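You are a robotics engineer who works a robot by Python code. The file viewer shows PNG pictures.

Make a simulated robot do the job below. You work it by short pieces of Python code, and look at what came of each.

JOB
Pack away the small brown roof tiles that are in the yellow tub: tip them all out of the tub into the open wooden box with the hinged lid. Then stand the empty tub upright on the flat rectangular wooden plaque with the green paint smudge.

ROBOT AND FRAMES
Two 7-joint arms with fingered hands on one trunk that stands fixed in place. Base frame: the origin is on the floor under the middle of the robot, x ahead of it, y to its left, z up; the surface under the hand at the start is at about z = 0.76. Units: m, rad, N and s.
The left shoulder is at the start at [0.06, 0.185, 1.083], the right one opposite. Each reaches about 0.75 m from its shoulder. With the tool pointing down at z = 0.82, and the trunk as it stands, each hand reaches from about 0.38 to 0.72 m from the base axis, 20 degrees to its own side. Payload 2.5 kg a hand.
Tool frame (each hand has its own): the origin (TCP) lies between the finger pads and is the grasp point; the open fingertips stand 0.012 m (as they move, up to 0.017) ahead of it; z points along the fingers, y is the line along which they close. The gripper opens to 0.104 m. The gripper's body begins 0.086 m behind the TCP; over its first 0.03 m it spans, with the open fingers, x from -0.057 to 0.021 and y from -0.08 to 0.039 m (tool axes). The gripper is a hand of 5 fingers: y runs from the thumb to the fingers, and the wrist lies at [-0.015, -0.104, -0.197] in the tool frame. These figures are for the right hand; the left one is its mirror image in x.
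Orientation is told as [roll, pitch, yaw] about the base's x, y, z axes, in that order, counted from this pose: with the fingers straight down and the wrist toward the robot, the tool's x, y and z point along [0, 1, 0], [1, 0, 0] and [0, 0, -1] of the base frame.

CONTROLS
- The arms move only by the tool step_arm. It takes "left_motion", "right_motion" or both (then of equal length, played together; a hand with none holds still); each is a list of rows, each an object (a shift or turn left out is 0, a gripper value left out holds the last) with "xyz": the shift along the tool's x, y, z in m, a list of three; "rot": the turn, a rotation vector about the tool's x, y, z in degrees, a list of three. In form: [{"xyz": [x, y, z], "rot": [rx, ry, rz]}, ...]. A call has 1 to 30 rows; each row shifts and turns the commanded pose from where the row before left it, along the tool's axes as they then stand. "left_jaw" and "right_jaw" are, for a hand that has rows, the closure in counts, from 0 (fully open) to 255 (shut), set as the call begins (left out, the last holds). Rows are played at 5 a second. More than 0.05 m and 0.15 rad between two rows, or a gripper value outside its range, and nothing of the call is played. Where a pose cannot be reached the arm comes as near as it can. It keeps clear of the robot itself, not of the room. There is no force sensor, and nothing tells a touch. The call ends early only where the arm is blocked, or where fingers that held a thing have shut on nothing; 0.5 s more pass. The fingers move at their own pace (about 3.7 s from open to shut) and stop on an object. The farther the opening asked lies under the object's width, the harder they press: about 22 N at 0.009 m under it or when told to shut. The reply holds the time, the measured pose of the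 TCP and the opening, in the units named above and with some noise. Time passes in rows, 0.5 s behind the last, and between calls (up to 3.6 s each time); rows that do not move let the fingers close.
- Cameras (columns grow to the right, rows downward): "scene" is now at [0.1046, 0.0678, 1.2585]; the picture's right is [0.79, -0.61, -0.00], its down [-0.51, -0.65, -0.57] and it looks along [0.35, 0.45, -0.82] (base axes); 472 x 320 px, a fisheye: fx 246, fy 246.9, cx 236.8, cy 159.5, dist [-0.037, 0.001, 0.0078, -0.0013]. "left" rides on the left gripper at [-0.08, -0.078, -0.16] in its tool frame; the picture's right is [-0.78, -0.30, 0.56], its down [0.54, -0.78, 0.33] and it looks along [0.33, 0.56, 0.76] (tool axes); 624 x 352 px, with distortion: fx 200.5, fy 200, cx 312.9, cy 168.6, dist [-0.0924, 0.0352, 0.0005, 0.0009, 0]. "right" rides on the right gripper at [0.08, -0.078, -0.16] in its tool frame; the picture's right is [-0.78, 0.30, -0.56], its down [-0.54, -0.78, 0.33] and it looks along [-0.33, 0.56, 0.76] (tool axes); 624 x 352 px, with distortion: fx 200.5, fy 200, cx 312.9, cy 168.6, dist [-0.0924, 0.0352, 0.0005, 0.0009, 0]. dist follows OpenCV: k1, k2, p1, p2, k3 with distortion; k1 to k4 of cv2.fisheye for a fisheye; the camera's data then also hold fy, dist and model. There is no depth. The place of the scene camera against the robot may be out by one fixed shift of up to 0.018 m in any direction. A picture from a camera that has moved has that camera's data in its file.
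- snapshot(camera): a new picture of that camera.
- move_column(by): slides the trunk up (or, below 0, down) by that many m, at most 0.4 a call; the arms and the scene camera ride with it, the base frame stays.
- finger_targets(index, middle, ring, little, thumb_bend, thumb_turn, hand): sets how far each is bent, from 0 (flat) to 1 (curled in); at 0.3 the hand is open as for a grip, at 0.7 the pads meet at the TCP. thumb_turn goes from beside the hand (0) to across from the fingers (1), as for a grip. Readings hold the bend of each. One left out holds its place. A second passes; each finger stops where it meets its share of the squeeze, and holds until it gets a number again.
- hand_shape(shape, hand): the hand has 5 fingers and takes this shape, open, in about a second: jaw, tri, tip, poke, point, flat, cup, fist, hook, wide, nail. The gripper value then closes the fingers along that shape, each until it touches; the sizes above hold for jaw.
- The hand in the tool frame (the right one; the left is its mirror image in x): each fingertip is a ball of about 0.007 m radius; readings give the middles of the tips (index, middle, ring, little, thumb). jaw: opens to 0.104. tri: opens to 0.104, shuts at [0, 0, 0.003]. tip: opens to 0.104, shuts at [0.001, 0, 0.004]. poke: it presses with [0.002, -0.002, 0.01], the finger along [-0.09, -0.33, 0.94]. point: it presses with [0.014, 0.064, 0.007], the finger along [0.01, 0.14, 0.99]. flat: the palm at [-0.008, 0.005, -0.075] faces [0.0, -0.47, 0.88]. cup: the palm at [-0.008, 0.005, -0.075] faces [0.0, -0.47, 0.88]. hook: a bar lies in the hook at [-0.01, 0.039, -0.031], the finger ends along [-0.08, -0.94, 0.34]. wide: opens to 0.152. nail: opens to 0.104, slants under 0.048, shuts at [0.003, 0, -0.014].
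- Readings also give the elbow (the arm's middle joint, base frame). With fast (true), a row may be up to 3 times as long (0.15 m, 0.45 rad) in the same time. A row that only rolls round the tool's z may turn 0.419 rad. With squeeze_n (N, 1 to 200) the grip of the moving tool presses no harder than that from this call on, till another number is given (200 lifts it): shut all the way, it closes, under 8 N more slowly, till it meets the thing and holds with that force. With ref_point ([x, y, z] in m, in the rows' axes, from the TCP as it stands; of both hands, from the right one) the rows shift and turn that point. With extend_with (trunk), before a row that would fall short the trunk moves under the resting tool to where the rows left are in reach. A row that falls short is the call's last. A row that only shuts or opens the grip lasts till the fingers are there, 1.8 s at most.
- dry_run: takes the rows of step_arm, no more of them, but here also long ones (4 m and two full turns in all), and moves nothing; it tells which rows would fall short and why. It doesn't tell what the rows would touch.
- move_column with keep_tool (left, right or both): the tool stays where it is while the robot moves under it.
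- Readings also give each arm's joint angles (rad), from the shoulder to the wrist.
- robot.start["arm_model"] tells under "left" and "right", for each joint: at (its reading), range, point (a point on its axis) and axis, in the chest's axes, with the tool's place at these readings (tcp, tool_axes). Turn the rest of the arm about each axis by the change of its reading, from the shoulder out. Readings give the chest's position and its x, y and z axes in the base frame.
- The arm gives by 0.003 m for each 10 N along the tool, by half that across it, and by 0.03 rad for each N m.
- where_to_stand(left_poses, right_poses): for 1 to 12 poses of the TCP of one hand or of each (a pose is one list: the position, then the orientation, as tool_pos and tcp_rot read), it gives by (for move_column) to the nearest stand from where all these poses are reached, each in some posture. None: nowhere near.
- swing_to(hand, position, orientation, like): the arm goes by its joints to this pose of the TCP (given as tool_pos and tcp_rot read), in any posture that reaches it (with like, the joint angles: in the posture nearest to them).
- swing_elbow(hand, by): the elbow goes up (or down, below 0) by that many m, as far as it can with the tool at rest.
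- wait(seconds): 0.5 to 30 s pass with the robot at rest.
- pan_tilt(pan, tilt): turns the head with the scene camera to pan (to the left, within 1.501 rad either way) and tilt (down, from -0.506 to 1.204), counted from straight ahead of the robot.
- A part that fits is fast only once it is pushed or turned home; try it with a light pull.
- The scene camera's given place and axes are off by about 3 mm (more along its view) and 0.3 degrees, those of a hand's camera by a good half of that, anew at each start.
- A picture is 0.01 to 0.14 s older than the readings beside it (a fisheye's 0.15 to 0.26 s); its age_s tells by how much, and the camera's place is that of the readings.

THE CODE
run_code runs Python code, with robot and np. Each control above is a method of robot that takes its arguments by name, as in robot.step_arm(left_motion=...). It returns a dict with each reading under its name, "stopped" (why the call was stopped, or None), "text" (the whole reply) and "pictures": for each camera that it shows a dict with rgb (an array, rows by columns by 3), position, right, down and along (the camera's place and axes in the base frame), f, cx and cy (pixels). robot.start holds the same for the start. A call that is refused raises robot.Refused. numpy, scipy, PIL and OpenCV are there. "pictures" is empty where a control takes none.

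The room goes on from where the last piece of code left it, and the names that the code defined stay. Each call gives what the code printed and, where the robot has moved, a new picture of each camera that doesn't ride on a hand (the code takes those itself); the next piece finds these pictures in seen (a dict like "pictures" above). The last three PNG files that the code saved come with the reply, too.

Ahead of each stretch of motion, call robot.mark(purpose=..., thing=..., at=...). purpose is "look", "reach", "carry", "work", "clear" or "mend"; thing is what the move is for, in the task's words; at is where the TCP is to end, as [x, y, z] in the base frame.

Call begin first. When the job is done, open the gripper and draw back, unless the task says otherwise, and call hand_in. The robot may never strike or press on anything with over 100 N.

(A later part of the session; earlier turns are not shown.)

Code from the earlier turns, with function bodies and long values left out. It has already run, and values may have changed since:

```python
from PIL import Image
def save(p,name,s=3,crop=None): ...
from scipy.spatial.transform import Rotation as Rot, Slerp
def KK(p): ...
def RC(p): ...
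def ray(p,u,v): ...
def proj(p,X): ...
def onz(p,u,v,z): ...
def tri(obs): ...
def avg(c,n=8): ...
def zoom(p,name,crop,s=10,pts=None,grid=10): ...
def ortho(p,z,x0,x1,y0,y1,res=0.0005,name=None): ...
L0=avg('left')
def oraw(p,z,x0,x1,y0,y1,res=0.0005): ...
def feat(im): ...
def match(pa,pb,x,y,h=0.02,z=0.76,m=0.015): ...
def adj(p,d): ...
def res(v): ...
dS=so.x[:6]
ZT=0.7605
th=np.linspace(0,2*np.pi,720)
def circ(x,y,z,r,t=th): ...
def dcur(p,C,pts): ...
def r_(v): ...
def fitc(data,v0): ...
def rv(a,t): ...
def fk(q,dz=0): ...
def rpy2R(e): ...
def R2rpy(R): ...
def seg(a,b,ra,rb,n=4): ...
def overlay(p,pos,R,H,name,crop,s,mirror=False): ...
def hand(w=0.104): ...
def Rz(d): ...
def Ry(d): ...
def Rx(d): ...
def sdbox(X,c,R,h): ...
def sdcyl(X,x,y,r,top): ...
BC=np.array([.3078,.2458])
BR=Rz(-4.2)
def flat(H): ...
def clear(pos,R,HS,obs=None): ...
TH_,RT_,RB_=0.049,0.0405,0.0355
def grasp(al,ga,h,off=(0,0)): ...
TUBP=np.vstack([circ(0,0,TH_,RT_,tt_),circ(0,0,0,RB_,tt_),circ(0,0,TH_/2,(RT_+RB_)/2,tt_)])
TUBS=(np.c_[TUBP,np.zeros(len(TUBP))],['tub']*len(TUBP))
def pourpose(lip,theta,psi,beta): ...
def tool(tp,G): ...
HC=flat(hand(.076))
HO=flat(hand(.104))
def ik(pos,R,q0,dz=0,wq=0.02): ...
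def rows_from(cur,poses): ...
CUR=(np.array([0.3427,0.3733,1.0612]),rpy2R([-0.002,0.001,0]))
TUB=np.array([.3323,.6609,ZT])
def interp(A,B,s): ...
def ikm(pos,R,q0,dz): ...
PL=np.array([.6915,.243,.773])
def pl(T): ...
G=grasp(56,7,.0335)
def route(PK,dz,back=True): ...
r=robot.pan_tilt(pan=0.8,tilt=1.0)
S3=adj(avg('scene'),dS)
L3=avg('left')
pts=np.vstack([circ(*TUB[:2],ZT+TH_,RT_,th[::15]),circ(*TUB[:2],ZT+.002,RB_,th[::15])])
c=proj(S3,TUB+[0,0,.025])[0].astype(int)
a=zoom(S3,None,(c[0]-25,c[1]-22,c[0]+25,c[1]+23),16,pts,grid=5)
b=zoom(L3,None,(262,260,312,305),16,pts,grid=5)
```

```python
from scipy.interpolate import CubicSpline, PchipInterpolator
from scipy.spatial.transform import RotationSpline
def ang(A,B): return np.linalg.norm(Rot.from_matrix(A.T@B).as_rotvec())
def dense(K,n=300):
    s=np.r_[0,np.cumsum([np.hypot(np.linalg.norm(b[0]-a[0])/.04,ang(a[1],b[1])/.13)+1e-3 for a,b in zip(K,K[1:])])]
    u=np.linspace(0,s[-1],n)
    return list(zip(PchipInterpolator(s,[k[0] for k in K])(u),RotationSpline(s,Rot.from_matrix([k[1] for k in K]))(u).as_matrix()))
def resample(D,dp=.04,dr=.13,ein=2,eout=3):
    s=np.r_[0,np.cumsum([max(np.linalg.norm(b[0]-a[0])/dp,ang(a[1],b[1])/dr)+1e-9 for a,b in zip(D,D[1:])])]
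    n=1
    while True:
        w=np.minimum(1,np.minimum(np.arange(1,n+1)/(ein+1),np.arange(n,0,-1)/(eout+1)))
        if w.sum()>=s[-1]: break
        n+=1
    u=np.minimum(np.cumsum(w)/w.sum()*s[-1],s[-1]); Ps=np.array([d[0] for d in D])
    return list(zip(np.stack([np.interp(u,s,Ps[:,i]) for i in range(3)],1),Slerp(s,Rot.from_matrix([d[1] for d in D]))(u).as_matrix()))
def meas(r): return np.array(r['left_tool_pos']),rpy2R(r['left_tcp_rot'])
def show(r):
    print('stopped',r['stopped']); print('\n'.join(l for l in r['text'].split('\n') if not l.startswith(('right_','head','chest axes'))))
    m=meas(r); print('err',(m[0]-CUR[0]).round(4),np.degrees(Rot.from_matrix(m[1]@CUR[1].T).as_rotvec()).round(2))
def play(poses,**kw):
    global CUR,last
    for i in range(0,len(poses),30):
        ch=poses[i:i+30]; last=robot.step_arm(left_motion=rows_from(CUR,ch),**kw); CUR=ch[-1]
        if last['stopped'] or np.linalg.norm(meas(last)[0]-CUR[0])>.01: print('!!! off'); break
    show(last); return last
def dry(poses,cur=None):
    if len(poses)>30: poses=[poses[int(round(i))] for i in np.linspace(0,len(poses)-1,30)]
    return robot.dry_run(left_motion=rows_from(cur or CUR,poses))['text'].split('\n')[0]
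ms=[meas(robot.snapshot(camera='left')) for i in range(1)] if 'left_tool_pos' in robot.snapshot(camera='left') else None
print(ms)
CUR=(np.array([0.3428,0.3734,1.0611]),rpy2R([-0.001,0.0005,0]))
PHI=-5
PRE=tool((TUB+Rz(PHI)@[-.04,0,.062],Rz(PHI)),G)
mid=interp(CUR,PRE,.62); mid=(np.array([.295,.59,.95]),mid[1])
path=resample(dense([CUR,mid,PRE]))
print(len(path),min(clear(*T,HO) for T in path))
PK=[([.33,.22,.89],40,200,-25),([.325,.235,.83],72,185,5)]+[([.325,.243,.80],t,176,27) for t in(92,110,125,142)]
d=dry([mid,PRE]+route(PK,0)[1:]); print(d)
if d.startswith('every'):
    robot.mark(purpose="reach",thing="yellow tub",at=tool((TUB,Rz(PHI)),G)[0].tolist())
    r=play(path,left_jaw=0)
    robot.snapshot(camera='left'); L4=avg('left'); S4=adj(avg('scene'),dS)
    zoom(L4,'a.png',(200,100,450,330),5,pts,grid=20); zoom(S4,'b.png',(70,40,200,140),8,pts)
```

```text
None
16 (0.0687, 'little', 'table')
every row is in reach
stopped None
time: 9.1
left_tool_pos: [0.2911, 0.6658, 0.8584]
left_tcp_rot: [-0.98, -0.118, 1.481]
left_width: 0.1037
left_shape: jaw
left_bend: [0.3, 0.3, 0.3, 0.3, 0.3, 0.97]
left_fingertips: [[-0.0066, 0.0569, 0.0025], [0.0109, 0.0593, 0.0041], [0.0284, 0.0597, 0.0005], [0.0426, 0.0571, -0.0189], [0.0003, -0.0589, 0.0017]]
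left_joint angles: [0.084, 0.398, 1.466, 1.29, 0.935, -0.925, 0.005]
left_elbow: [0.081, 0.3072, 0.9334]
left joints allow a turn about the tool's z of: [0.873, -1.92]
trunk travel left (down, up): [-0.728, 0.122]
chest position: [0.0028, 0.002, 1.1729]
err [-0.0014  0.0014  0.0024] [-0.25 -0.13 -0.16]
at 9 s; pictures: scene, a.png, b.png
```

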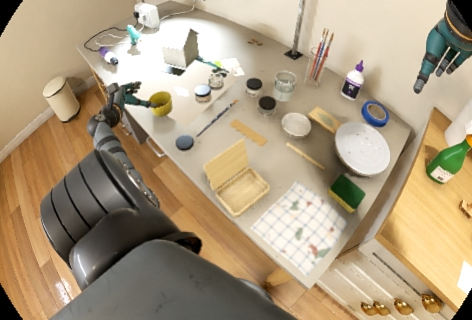

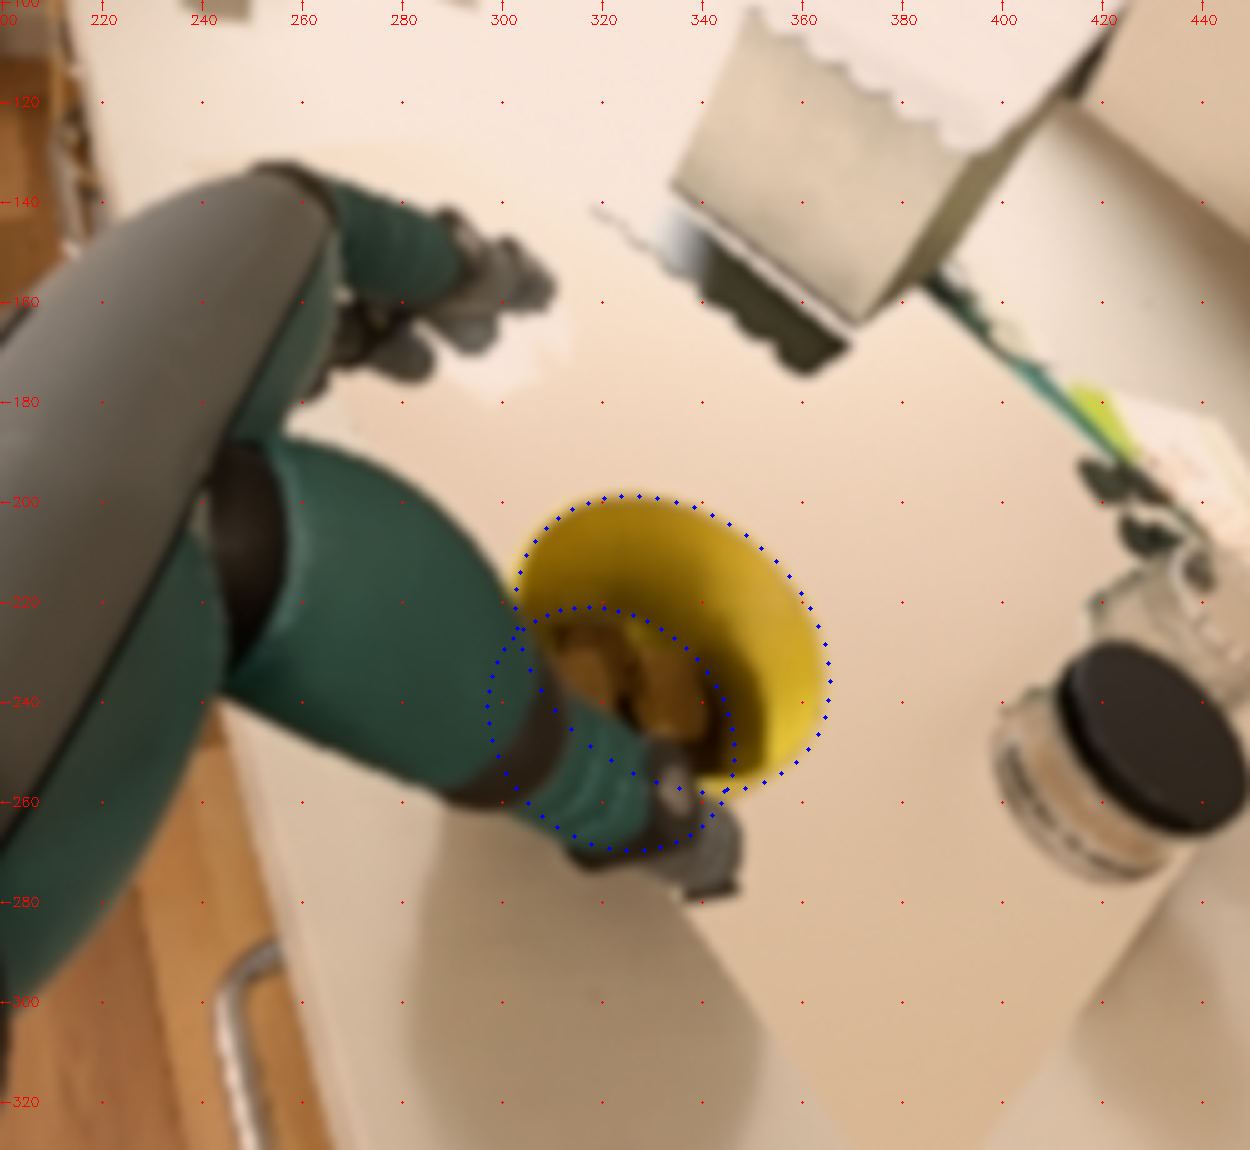

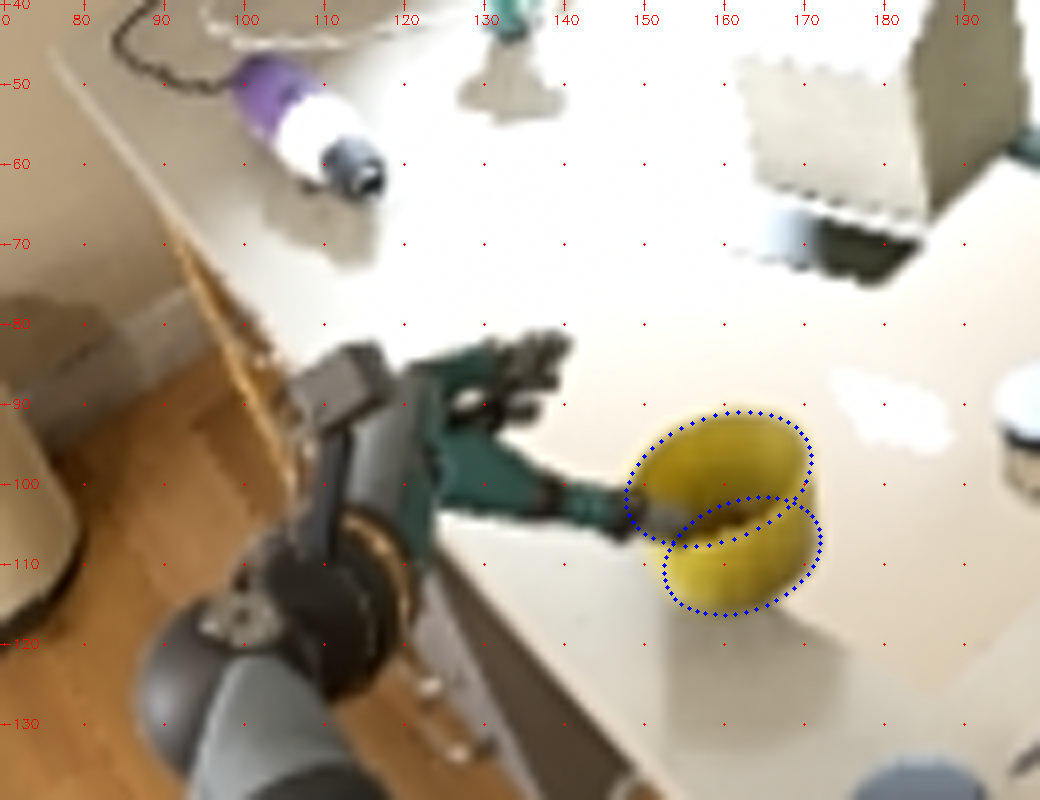

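```python
# tool pose from the hand camera's pose
R0t=rpy2R(robot.start['left_tcp_rot']); CAMR=R0t.T@RC(L0); CAMP=R0t.T@(L0['position']-np.array([0.3427,0.3733,1.0612]))
print(CAMP)
def toolfrom(p):
    R=Rot.from_matrix(RC(p)@CAMR.T).as_matrix(); return p['position']-R@CAMP,R
print(toolfrom(L4)[0],R2rpy(toolfrom(L4)[1]),CUR[0],R2rpy(CUR[1]))
def gam(p,g=.55):
    q=dict(p); q['rgb']=(255*(p['rgb']/255.)**g).astype(np.uint8); return q
zoom(gam(L4),'a.png',(295,190,375,270),12,grid=20)
overlay(L4,*toolfrom(L4),{k:v for k,v in hand().items() if k not in('cam','wrist','palm')},'b.png',(200,100,400,300),5)
overlay(S4,*toolfrom(L4),hand(),'c.png',(80,70,180,140),10)
```

```text
[-0.07852009 -0.07886016 -0.1599645 ]
[0.29182297 0.66490623 0.85915017] [-0.97818264 -0.11767126  1.48213918] [0.29245221 0.66438623 0.856     ] [-0.97738438 -0.12217305  1.48352986]
at 9 s; pictures: a.png, b.png, c.png
```

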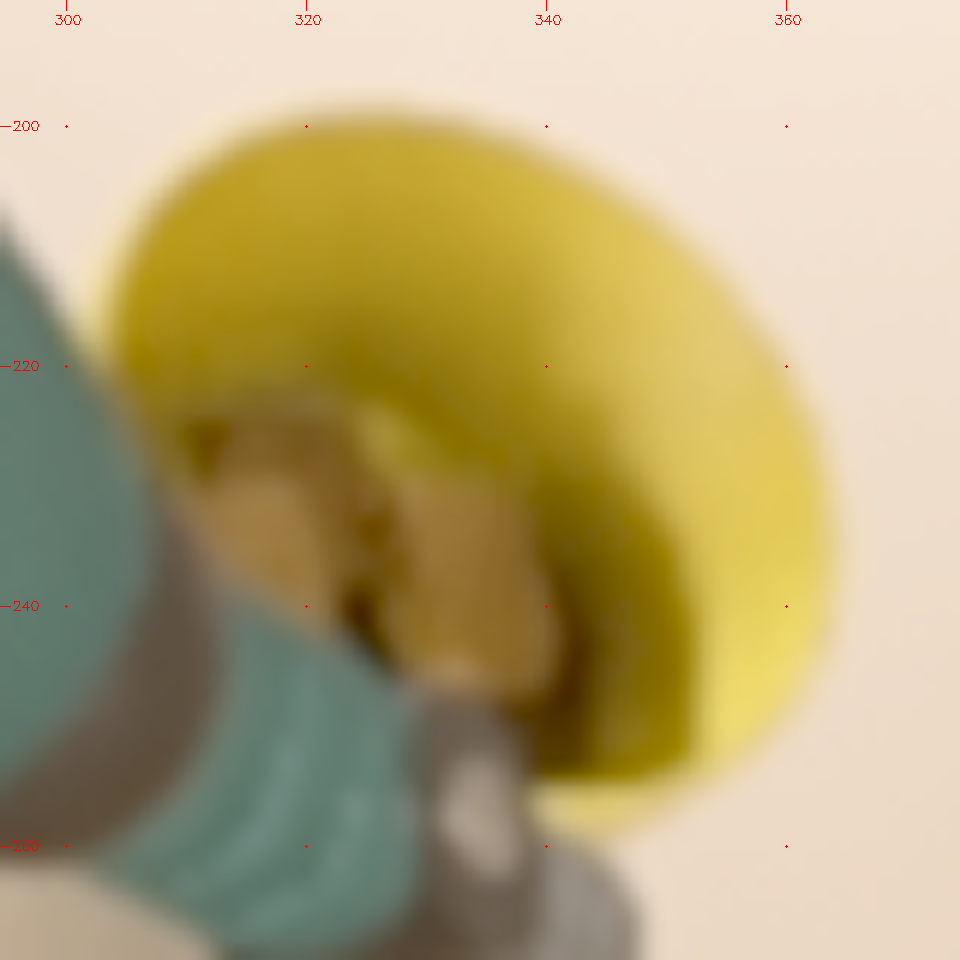

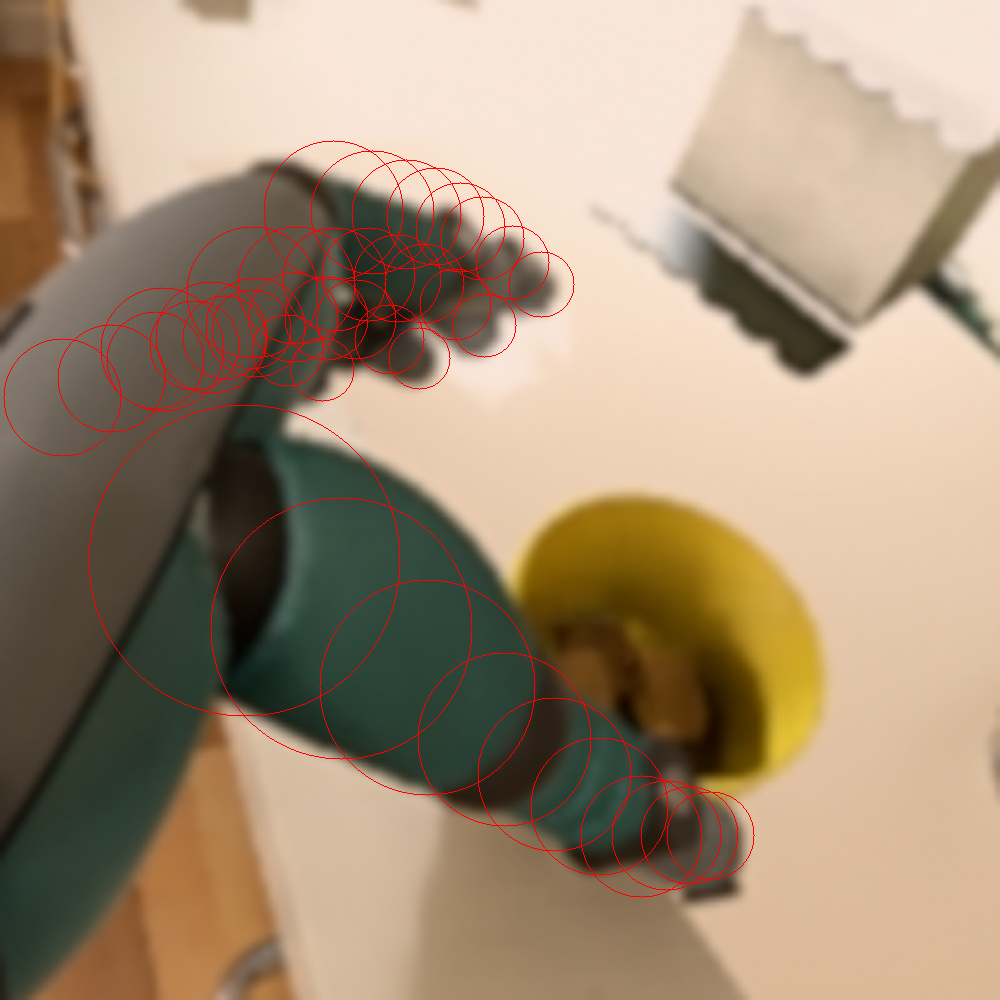

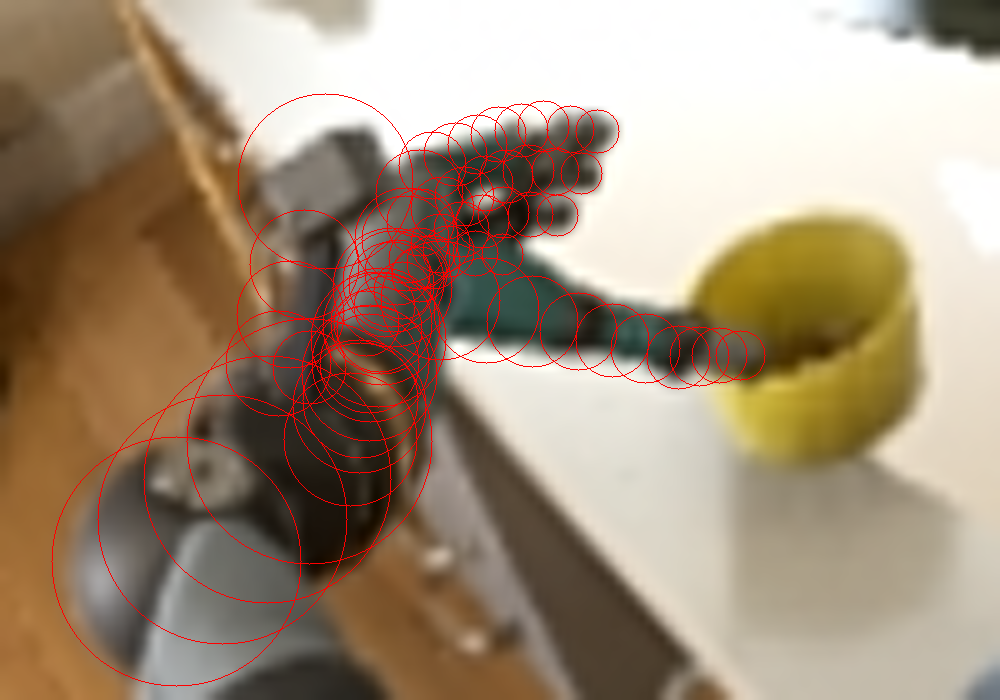

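```python
CUR=(np.array([0.2915,0.6653,0.8587]),toolfrom(L4)[1])
G=grasp(56,7,.034,(0.002,0))
GP=tool((TUB,Rz(PHI)),G)
path=resample(dense([CUR,GP]),dp=.02,ein=1,eout=2)
def tubclear(T,H,c):
    S,N=H; X=S[:,:3]@T[1].T+T[0]; d=sdcyl(X,c[0],c[1],RT_,c[2]+TH_)-S[:,3]; return round(d.min(),4),N[d.argmin()]
print([tubclear(T,HO,TUB) for T in path],clear(*GP,HO))
robot.mark(purpose="reach",thing="yellow tub",at=GP[0].tolist())
r=play(path)
robot.snapshot(camera='left'); L5=avg('left'); S5=adj(avg('scene'),dS)
zoom(gam(L5,.7),'a.png',(230,120,400,300),6,pts,grid=20); zoom(S5,'b.png',(100,70,190,140),11,pts)
```

```text
[(np.float64(0.0353), 'thumb'), (np.float64(0.022), 'thumb'), (np.float64(0.0123), 'thumb'), (np.float64(0.01), 'thumb'), (np.float64(0.0096), 'thumb'), (np.float64(0.0084), 'thumb')] (0.0072, 'little', 'table')
stopped None
time: 10.8
left_tool_pos: [0.3334, 0.6594, 0.7946]
left_tcp_rot: [-0.977, -0.128, 1.479]
left_width: 0.1037
left_shape: jaw
left_bend: [0.3, 0.3, 0.3, 0.3, 0.3, 0.97]
left_fingertips: [[-0.0066, 0.0569, 0.0025], [0.0109, 0.0593, 0.0041], [0.0284, 0.0597, 0.0005], [0.0426, 0.0571, -0.0189], [0.0003, -0.0589, 0.0017]]
left_joint angles: [0.183, 0.415, 1.414, 0.977, 1.065, -0.724, -0.298]
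left_elbow: [0.1072, 0.3123, 0.9371]
left joints allow a turn about the tool's z of: [0.349, -1.745]
trunk travel left (down, up): [-0.728, 0.122]
chest position: [0.0031, 0.0021, 1.1729]
err [-0.0009 -0.0013  0.0001] [ 0.33 -0.01 -0.26]
at 11 s; pictures: scene, a.png, b.png
```

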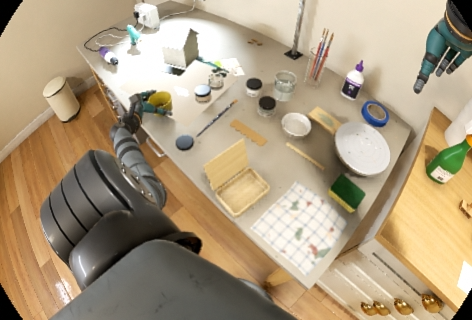

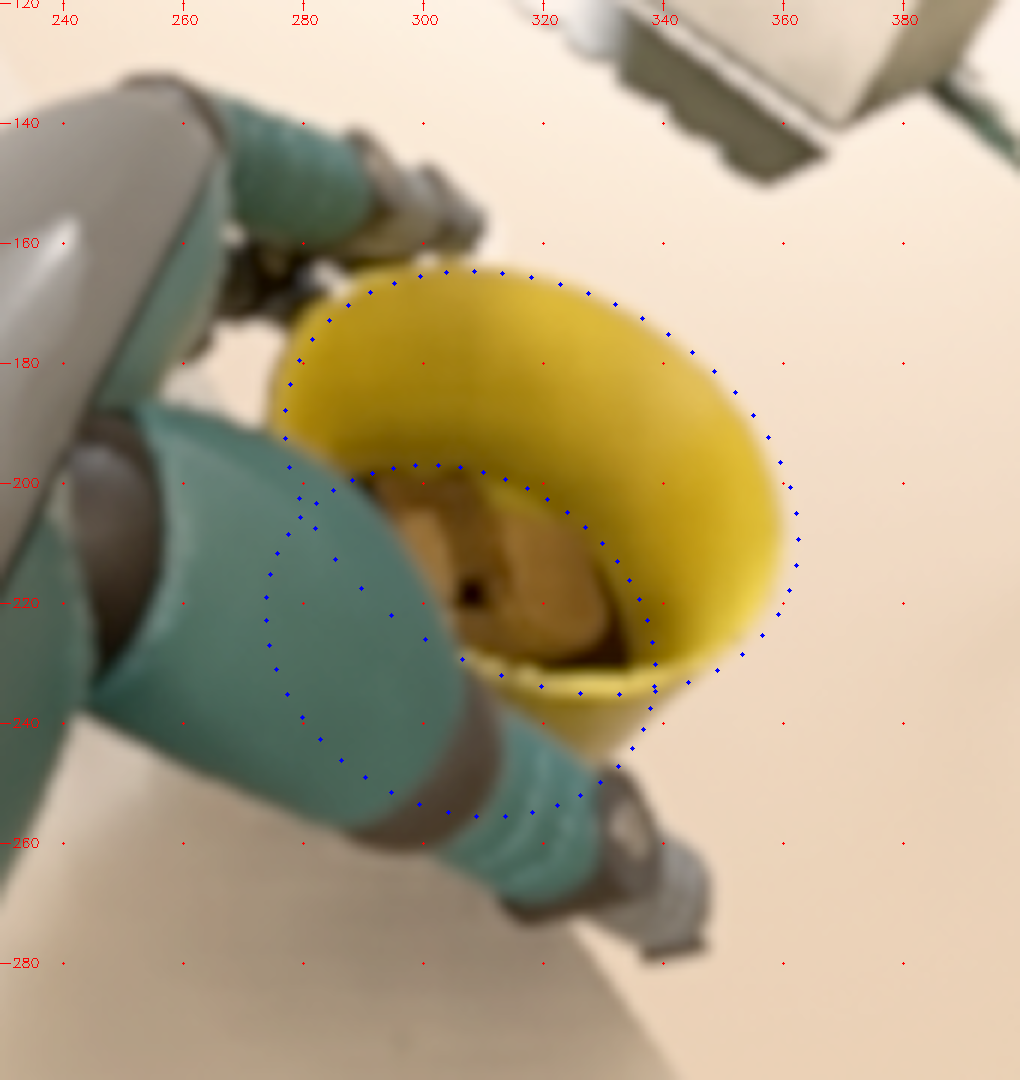

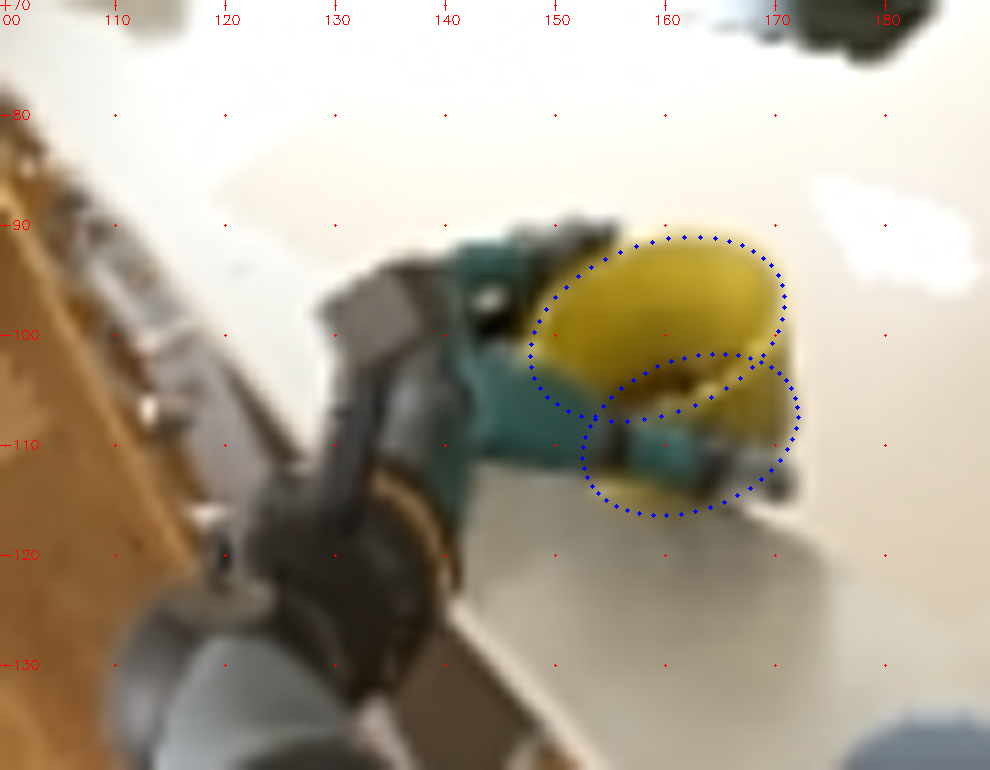

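```python
r=play([CUR],left_jaw=108,squeeze_n=14)
robot.snapshot(camera='left'); L6=avg('left'); S6=adj(avg('scene'),dS)
zoom(gam(L6,.7),'a.png',(230,120,400,300),6,pts,grid=20); zoom(S6,'b.png',(100,70,190,140),11,pts)
```

```text
stopped None
time: 12.1
left_tool_pos: [0.3332, 0.6594, 0.7947]
left_tcp_rot: [-0.977, -0.128, 1.479]
left_width: 0.073
left_shape: jaw
left_bend: [0.41, 0.43, 0.45, 0.46, 0.42, 0.99]
left_fingertips: [[-0.0064, 0.0449, 0.0042], [0.0115, 0.0431, 0.0044], [0.0273, 0.0397, 0.0004], [0.0419, 0.0398, -0.0123], [-0.0008, -0.0428, 0.0023]]
left_joint angles: [0.183, 0.415, 1.414, 0.979, 1.063, -0.724, -0.297]
left_elbow: [0.1072, 0.3123, 0.9371]
left joints allow a turn about the tool's z of: [0.349, -1.745]
trunk travel left (down, up): [-0.728, 0.122]
chest position: [0.0031, 0.002, 1.1729]
err [-0.0011 -0.0013  0.0002] [ 0.33 -0.01 -0.26]
at 12 s; pictures: scene, a.png, b.png
```

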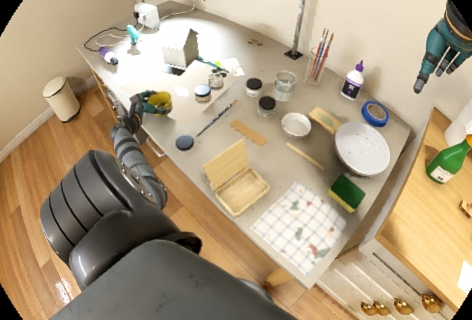

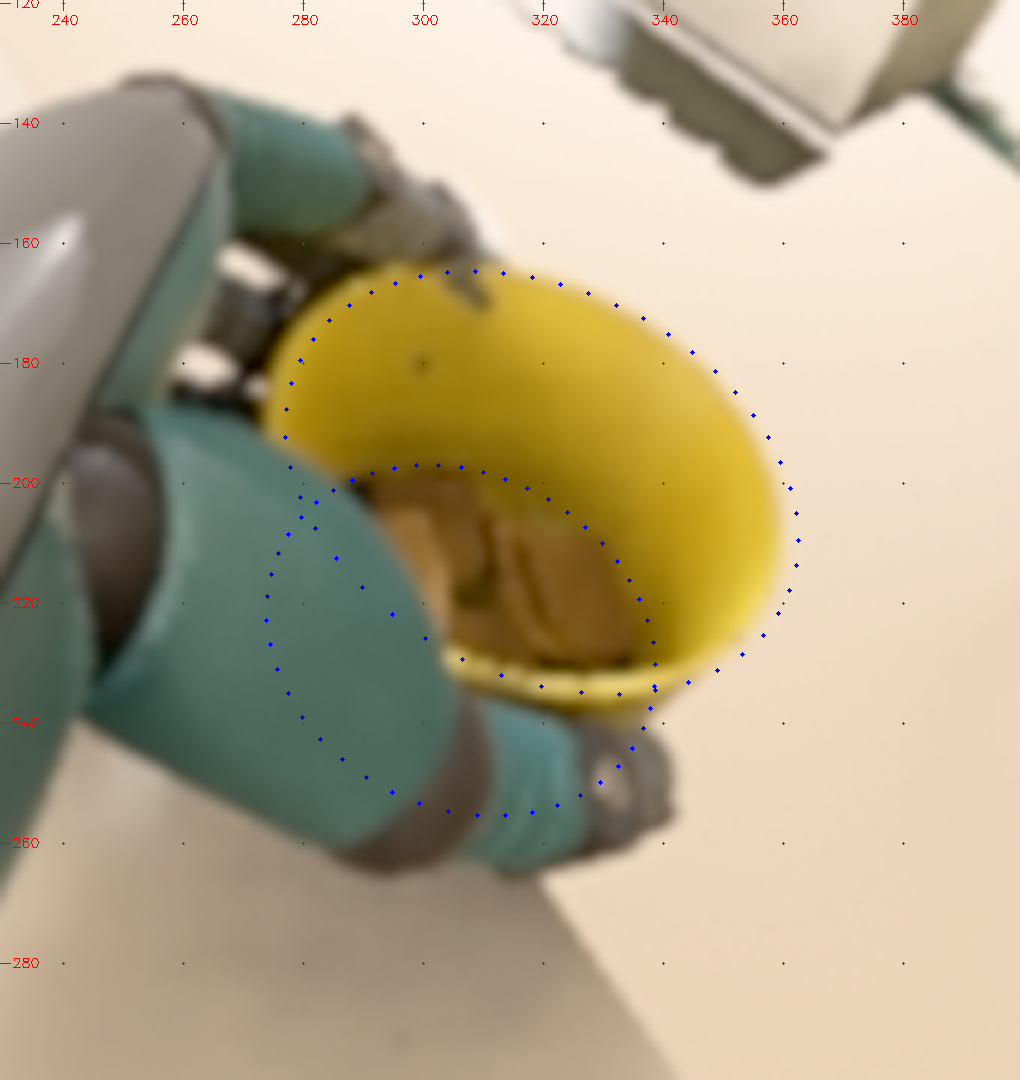

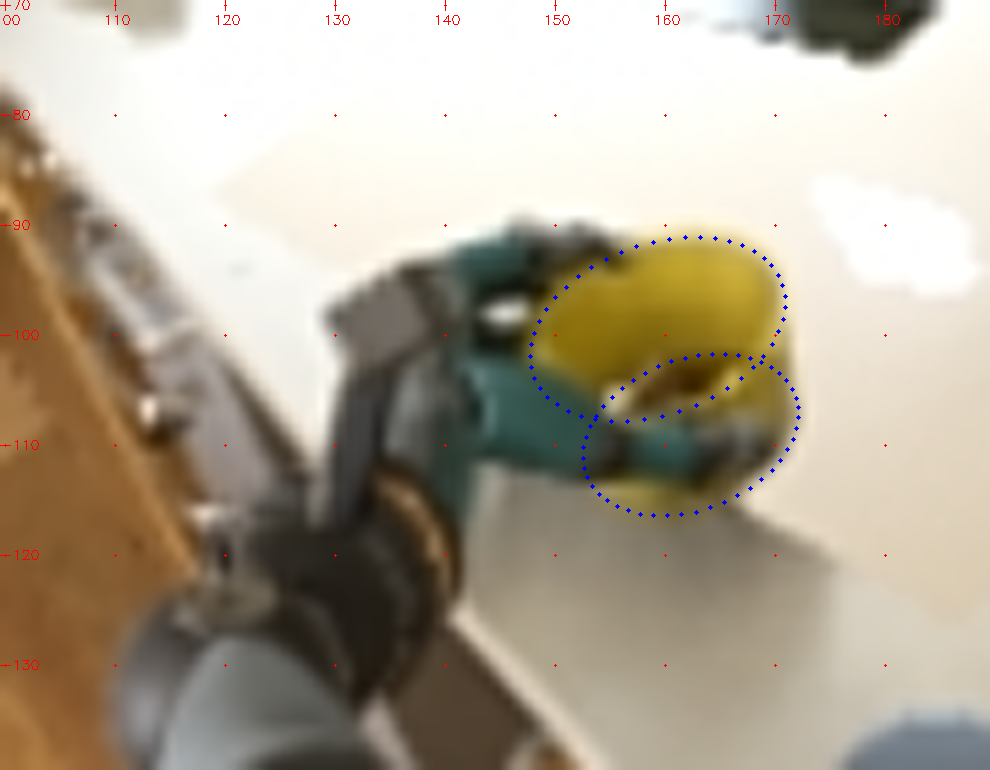

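```python
Tm=(np.array([0.3333,0.6594,0.7947]),rpy2R([-0.977,-0.128,1.479]))
CUR=Tm
G=(Rz(PHI).T@(Tm[0]-TUB),Rz(PHI).T@Tm[1]); print(G[0])
HC=flat(hand(.074))
def tubof(T): Rt=T[1]@G[1].T; return T[0]-Rt@G[0],Rt
def info(T):
    p,Rt=tubof(T); z=Rt[:,2]; theta=np.degrees(np.arccos(np.clip(z[2],-1,1))); psi=np.degrees(np.arctan2(z[1],z[0]))%360
    g=Rt.T@[0,0,-1]; beta=np.degrees(np.arctan2(g[1],g[0])); lip=p+Rt@Rz(beta)@[RT_,0,TH_]; a=T[1]@[0,.606,.795]
    return 'tcp %s th %.0f psi %.0f b %.0f lip %s az %.0f el %.0f %s %s'%(T[0].round(3),theta,psi,beta,lip.round(3),np.degrees(np.arctan2(a[1],a[0])),np.degrees(np.arcsin(a[2])),clear(*T,HC),clear(p,Rt,TUBS)[::2])
a0=G[1]@[0,.606,.795]; AZ0=np.degrees(np.arctan2(a0[1],a0[0])); EL0=np.degrees(np.arcsin(a0[2]))
def aer(pos,az,el,rho): return np.array(pos,float),Rz(az)@Ry(-el)@Rx(rho)@Ry(EL0)@Rz(-AZ0)@G[1]
LIP=np.array([.322,.2435,.798])
K=[CUR,tool((TUB+[.002,-.012,.05],Rz(-7)),G),aer([.35,.50,.93],0,-26,5),aer([.355,.33,.955],-35,-40,30),aer([.352,.245,.92],-55,-54,75),
   tool(pourpose([.322,.24,.815],78,174,17),G)]
path=resample(dense(K),dp=.035,dr=.14)
for T in path: print(info(T))
PP=[tool(pourpose(LIP+[0,0,.002],92,176,27),G)]+[tool(pourpose(LIP,t,177,28),G) for t in (105,118,130,142)]
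for T in PP: print('  ',info(T))
print(len(path),dry(path[::2]+PP))
```

```text
[ 0.00112693 -0.00140714  0.0342    ]
tcp [0.334 0.657 0.806] th 0 psi 183 b -172 lip [0.292 0.657 0.821] az 39 el -21 (0.017, 'little', 'table') (0.0106, 'table')
tcp [0.334 0.653 0.828] th 0 psi 182 b -172 lip [0.293 0.653 0.843] az 39 el -21 (0.0392, 'little', 'table') (0.0328, 'table')
tcp [0.336 0.638 0.858] th 0 psi 360 b 8 lip [0.376 0.64  0.873] az 36 el -21 (0.0693, 'little', 'table') (0.0628, 'table')
tcp [0.34  0.614 0.881] th 1 psi 352 b 6 lip [0.379 0.61  0.896] az 30 el -22 (0.0929, 'little', 'table') (0.0745, 'jar2')
tcp [0.343 0.586 0.899] th 2 psi 343 b 5 lip [0.381 0.575 0.913] az 23 el -23 (0.111, 'middle', 'jar2') (0.0806, 'jar2')
tcp [0.346 0.557 0.912] th 3 psi 334 b 3 lip [0.382 0.541 0.925] az 16 el -23 (0.1109, 'ring', 'jar2') (0.0907, 'jar2')
tcp [0.348 0.531 0.921] th 4 psi 325 b 2 lip [0.382 0.509 0.933] az 9 el -24 (0.1131, 'ring', 'jar2') (0.1026, 'jar2')
tcp [0.35  0.507 0.928] th 6 psi 317 b 1 lip [0.38  0.48  0.939] az 2 el -26 (0.1192, 'ring', 'jar2') (0.1156, 'jar2')
tcp [0.351 0.483 0.934] th 8 psi 308 b 0 lip [0.377 0.452 0.943] az -5 el -27 (0.1288, 'ring', 'jar2') (0.1233, 'cap')
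tcp [0.352 0.457 0.939] th 11 psi 300 b -1 lip [0.374 0.422 0.946] az -11 el -29 (0.1183, 'thumb', 'lid') (0.1139, 'lid')
tcp [0.353 0.43  0.944] th 14 psi 292 b -1 lip [0.37  0.392 0.949] az -17 el -31 (0.1011, 'thumb', 'lid') (0.0907, 'lid')
tcp [0.354 0.404 0.948] th 17 psi 285 b -2 lip [0.366 0.363 0.95 ] az -22 el -33 (0.086, 'thumb', 'lid') (0.0687, 'lid')
tcp [0.354 0.378 0.952] th 21 psi 278 b -2 lip [0.361 0.337 0.951] az -26 el -35 (0.0742, 'thumb', 'lid') (0.0498, 'lid')
tcp [0.355 0.355 0.954] th 26 psi 271 b -2 lip [0.357 0.313 0.95 ] az -30 el -37 (0.0666, 'thumb', 'lid') (0.0359, 'lid')
tcp [0.355 0.336 0.955] th 30 psi 265 b -2 lip [0.352 0.295 0.948] az -34 el -39 (0.0624, 'thumb', 'lid') (0.0287, 'lid')
tcp [0.355 0.321 0.955] th 34 psi 258 b -2 lip [0.348 0.28  0.945] az -37 el -41 (0.0596, 'thumb', 'lid') (0.0252, 'lid')
tcp [0.355 0.306 0.953] th 39 psi 252 b -2 lip [0.344 0.267 0.94 ] az -40 el -43 (0.0564, 'thumb', 'lid') (0.0247, 'lid')
tcp [0.355 0.292 0.95 ] th 43 psi 247 b -1 lip [0.34  0.256 0.934] az -42 el -45 (0.0535, 'thumb', 'lid') (0.0255, 'lid')
tcp [0.354 0.279 0.946] th 47 psi 241 b -0 lip [0.337 0.246 0.927] az -45 el -47 (0.0508, 'thumb', 'lid') (0.0266, 'lid')
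tcp [0.354 0.268 0.941] th 51 psi 235 b 1 lip [0.334 0.237 0.919] az -47 el -49 (0.0485, 'thumb', 'lid') (0.0276, 'lid')
tcp [0.353 0.258 0.935] th 55 psi 229 b 2 lip [0.332 0.231 0.911] az -49 el -50 (0.0463, 'thumb', 'lid') (0.0285, 'lid')
tcp [0.353 0.251 0.929] th 59 psi 223 b 3 lip [0.33  0.227 0.903] az -51 el -52 (0.0437, 'thumb', 'lid') (0.029, 'lid')
tcp [0.352 0.246 0.923] th 63 psi 217 b 5 lip [0.328 0.226 0.895] az -54 el -53 (0.0404, 'thumb', 'lid') (0.0289, 'lid')
tcp [0.352 0.244 0.916] th 66 psi 210 b 6 lip [0.327 0.228 0.886] az -56 el -55 (0.0359, 'thumb', 'lid') (0.0273, 'lid')
tcp [0.351 0.243 0.908] th 69 psi 204 b 8 lip [0.326 0.23  0.876] az -59 el -56 (0.0302, 'thumb', 'lid') (0.0262, 'lid')
tcp [0.35  0.241 0.897] th 71 psi 197 b 10 lip [0.325 0.232 0.865] az -62 el -57 (0.0244, 'thumb', 'lid') (0.026, 'lid')
tcp [0.348 0.24  0.885] th 73 psi 191 b 11 lip [0.324 0.234 0.852] az -65 el -58 (0.0203, 'thumb', 'lid') (0.026, 'lid')
tcp [0.347 0.24  0.872] th 75 psi 184 b 13 lip [0.323 0.236 0.837] az -69 el -60 (0.018, 'thumb', 'lid') (0.0262, 'lid')
tcp [0.346 0.239 0.862] th 77 psi 179 b 15 lip [0.322 0.238 0.826] az -71 el -61 (0.0165, 'thumb', 'lid') (0.0261, 'lid')
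tcp [0.345 0.239 0.855] th 78 psi 176 b 16 lip [0.322 0.239 0.819] az -72 el -61 (0.0155, 'thumb', 'lid') (0.0234, 'box')
tcp [0.345 0.239 0.851] th 78 psi 174 b 17 lip [0.322 0.24  0.815] az -73 el -62 (0.0151, 'thumb', 'lid') (0.0199, 'box')
   tcp [0.335 0.244 0.841] th 92 psi 176 b 27 lip [0.322 0.244 0.8  ] az -40 el -61 (0.0127, 'thumb', 'lid') (0.0101, 'box')
   tcp [0.326 0.245 0.841] th 105 psi 177 b 28 lip [0.322 0.244 0.798] az -28 el -50 (0.0134, 'thumb', 'lid') (0.008, 'box')
   tcp [0.316 0.246 0.84 ] th 118 psi 177 b 28 lip [0.322 0.244 0.798] az -23 el -38 (0.0136, 'thumb', 'lid') (0.008, 'box')
   tcp [0.308 0.246 0.838] th 130 psi 177 b 28 lip [0.322 0.244 0.798] az -20 el -27 (0.013, 'thumb', 'lid') (0.008, 'box')
   tcp [0.3   0.246 0.834] th 142 psi 177 b 28 lip [0.322 0.244 0.798] az -19 el -15 (0.0113, 'index', 'box') (0.008, 'box')
31 every row is in reach
at 12 s; pictures: scene
```

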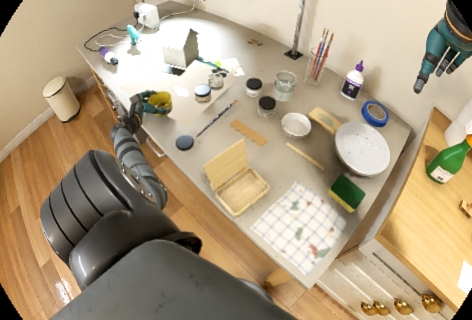

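```python
DD=dense(K,400)
i0=int(np.argmin([np.linalg.norm(d[0]-[.355,.30,.952]) for d in DD]))
path=resample(DD[:i0+1],dp=.035,dr=.135)
robot.mark(purpose="carry",thing="yellow tub to the open wooden box",at=DD[i0][0].tolist())
r=play(path)
robot.snapshot(camera='left'); L7=avg('left'); S7=adj(avg('scene'),dS)
def boxpts():
    e=[]
    for t in np.linspace(-1,1,13): e+=[[t*.059,.04,0],[t*.059,-.04,0],[.059,t*.04,0],[-.059,t*.04,0]]
    e=np.array(e)@BR.T+np.r_[BC,.79]; l=[]
    for t in np.linspace(-1,1,13): l+=[[t*.06,0,.046],[.06,0,t*.046],[-.06,0,t*.046]]
    return np.vstack([e,np.array(l)@(BR@Rx(-16.5)).T+[.312,.3035,.836]])
def tubpts(T):
    p,Rt=tubof(T); return TUBP[:72]@Rt.T+p
allp=np.vstack([boxpts(),tubpts(meas(r))])
zoom(gam(L7,.8),'a.png',(150,60,480,352),4,allp,grid=20); zoom(S7,'b.png',(170,60,320,230),6,allp)
```

```text
stopped None
time: 16.4
left_tool_pos: [0.3571, 0.3004, 0.9515]
left_tcp_rot: [-0.266, -0.114, -0.409]
left_width: 0.0737
left_shape: jaw
left_bend: [0.41, 0.43, 0.46, 0.46, 0.42, 0.99]
left_fingertips: [[-0.0055, 0.0439, 0.0038], [0.0115, 0.0431, 0.0044], [0.0268, 0.0386, -0.0001], [0.0422, 0.0391, -0.0104], [0.0, -0.0432, 0.004]]
left_joint angles: [-0.04, 0.677, 0.627, 2.047, 1.358, -1.672, -0.246]
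left_elbow: [0.0697, 0.3596, 0.9696]
left joints allow a turn about the tool's z of: [2.967, -2.793]
trunk travel left (down, up): [-0.728, 0.122]
chest position: [0.0033, 0.0015, 1.1727]
err [ 0.0024  0.0003 -0.0002] [-0.16 -0.18  0.47]
at 16 s; pictures: scene, a.png, b.png
```

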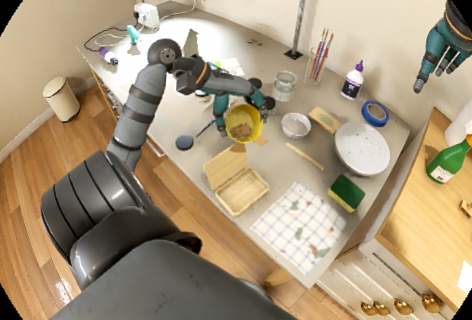

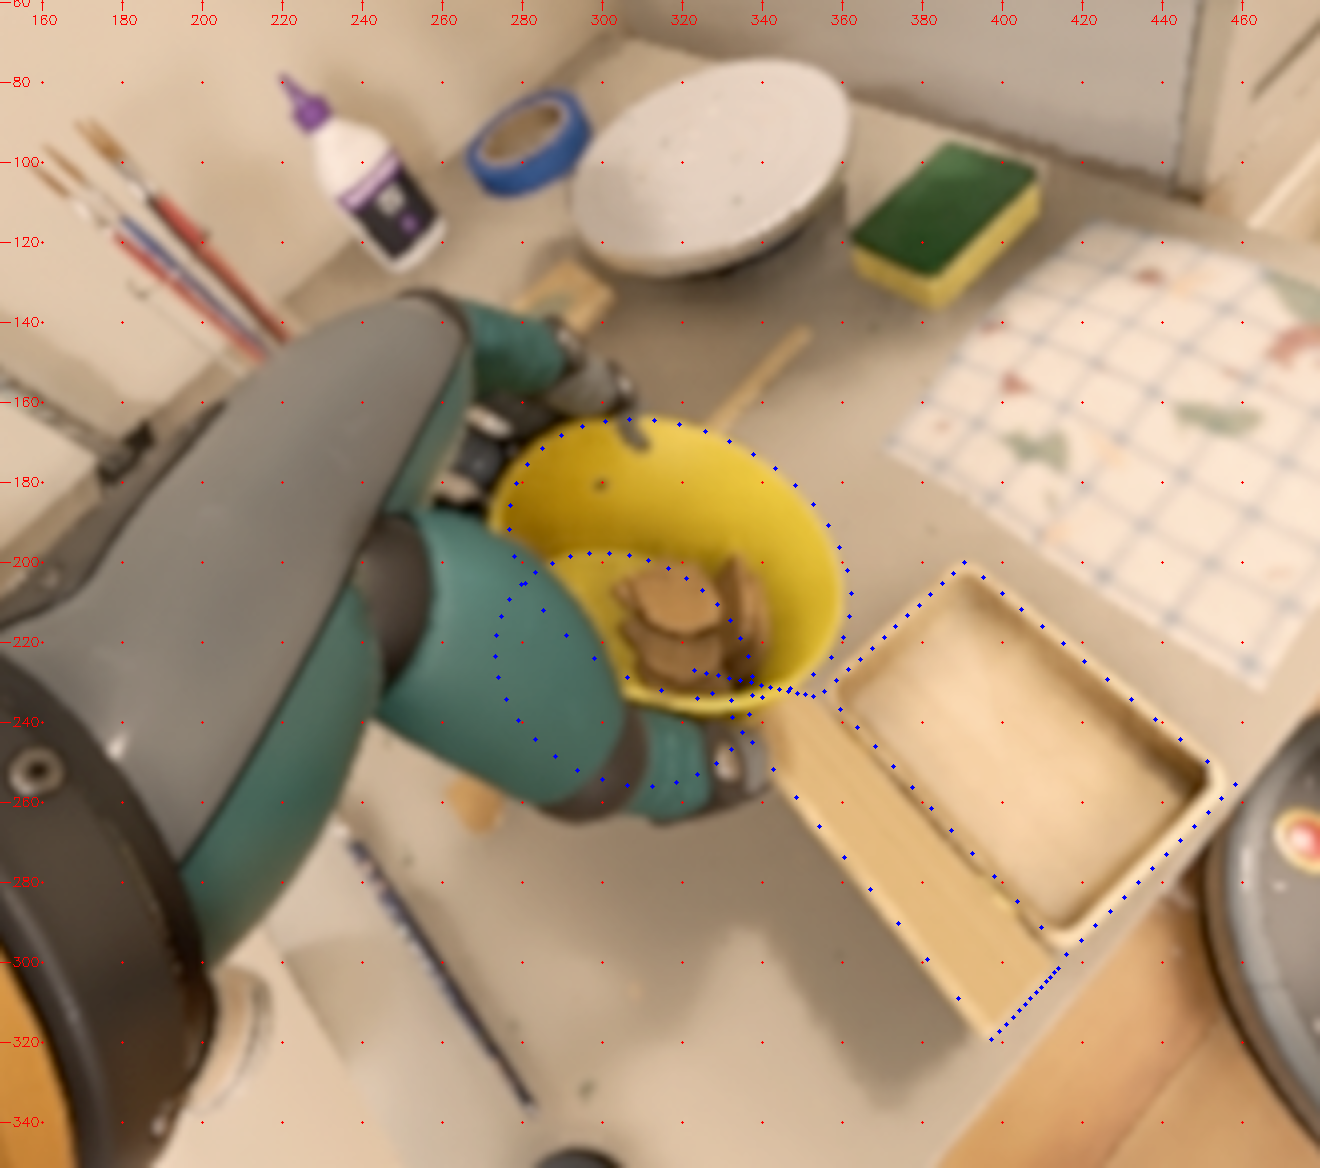

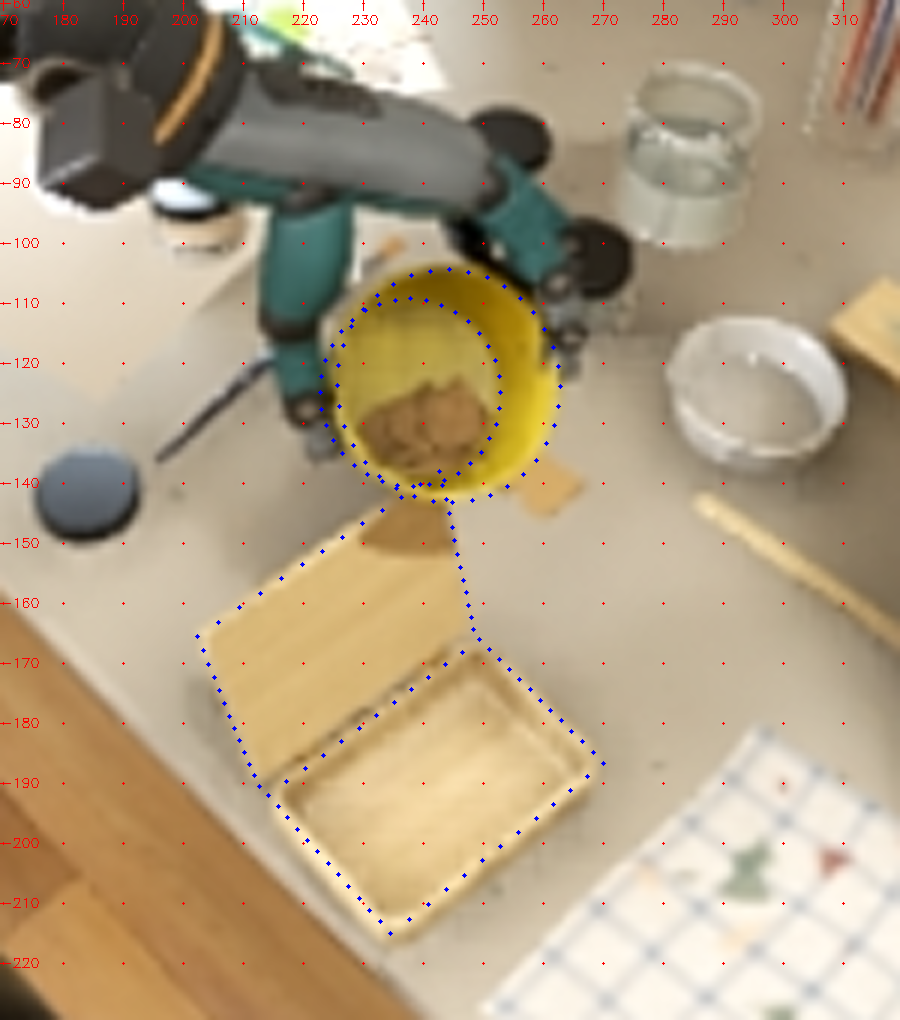

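```python
a=zoom(gam(L7,.8),None,(295,190,350,240),14,grid=1000); b=zoom(S7,None,(224,115,257,145),23.3334,grid=1000)
Image.fromarray(np.hstack([a,b[:700]])).save('a.png')
CUR=((meas(r)[0]+toolfrom(L7)[0])/2,meas(r)[1]); print(CUR[0])
K2=[CUR,aer([.353,.248,.925],-55,-51,66),tool(pourpose([.322,.24,.813],75,176,17),G)]
path=resample(dense(K2),dp=.02,dr=.12)
for T in path: print(info(T))
print(dry(path+PP))
```

```text
[0.357751   0.29987025 0.95139746]
tcp [0.357 0.296 0.95 ] th 42 psi 248 b -2 lip [0.344 0.259 0.935] az -41 el -44 (0.0536, 'thumb', 'lid') (0.0252, 'lid')
tcp [0.357 0.287 0.948] th 44 psi 244 b -2 lip [0.341 0.252 0.932] az -43 el -45 (0.0518, 'thumb', 'lid') (0.0261, 'lid')
tcp [0.356 0.275 0.945] th 47 psi 239 b -2 lip [0.338 0.242 0.926] az -46 el -46 (0.0495, 'thumb', 'lid') (0.0275, 'lid')
tcp [0.355 0.265 0.94 ] th 50 psi 233 b -1 lip [0.334 0.234 0.919] az -48 el -47 (0.0476, 'thumb', 'lid') (0.0289, 'lid')
tcp [0.354 0.256 0.935] th 54 psi 228 b 0 lip [0.332 0.229 0.912] az -51 el -49 (0.0456, 'thumb', 'lid') (0.0298, 'lid')
tcp [0.354 0.25  0.929] th 57 psi 223 b 2 lip [0.33  0.226 0.904] az -53 el -50 (0.0428, 'thumb', 'lid') (0.0295, 'lid')
tcp [0.353 0.247 0.923] th 60 psi 217 b 3 lip [0.328 0.226 0.896] az -56 el -51 (0.0385, 'thumb', 'lid') (0.0275, 'lid')
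tcp [0.352 0.246 0.915] th 62 psi 212 b 4 lip [0.326 0.228 0.887] az -59 el -53 (0.0334, 'thumb', 'lid') (0.0255, 'lid')
tcp [0.351 0.244 0.907] th 65 psi 207 b 6 lip [0.325 0.229 0.878] az -61 el -54 (0.0281, 'thumb', 'lid') (0.0242, 'lid')
tcp [0.35  0.243 0.898] th 67 psi 201 b 8 lip [0.324 0.231 0.868] az -64 el -56 (0.0232, 'thumb', 'lid') (0.024, 'lid')
tcp [0.349 0.242 0.888] th 69 psi 195 b 9 lip [0.323 0.233 0.857] az -67 el -57 (0.0196, 'thumb', 'lid') (0.0237, 'lid')
tcp [0.349 0.241 0.878] th 71 psi 190 b 11 lip [0.322 0.235 0.845] az -70 el -59 (0.0175, 'thumb', 'lid') (0.0235, 'lid')
tcp [0.348 0.24  0.866] th 73 psi 184 b 13 lip [0.322 0.237 0.833] az -73 el -60 (0.0156, 'thumb', 'lid') (0.0235, 'lid')
tcp [0.347 0.24  0.857] th 74 psi 180 b 15 lip [0.322 0.238 0.823] az -75 el -62 (0.0142, 'thumb', 'lid') (0.0238, 'lid')
tcp [0.347 0.24  0.851] th 75 psi 177 b 16 lip [0.322 0.239 0.816] az -76 el -62 (0.0133, 'thumb', 'lid') (0.0184, 'box')
tcp [0.347 0.24  0.848] th 75 psi 176 b 17 lip [0.322 0.24  0.813] az -76 el -63 (0.0129, 'thumb', 'lid') (0.0154, 'box')
every row is in reach
at 16 s; pictures: scene, a.png
```

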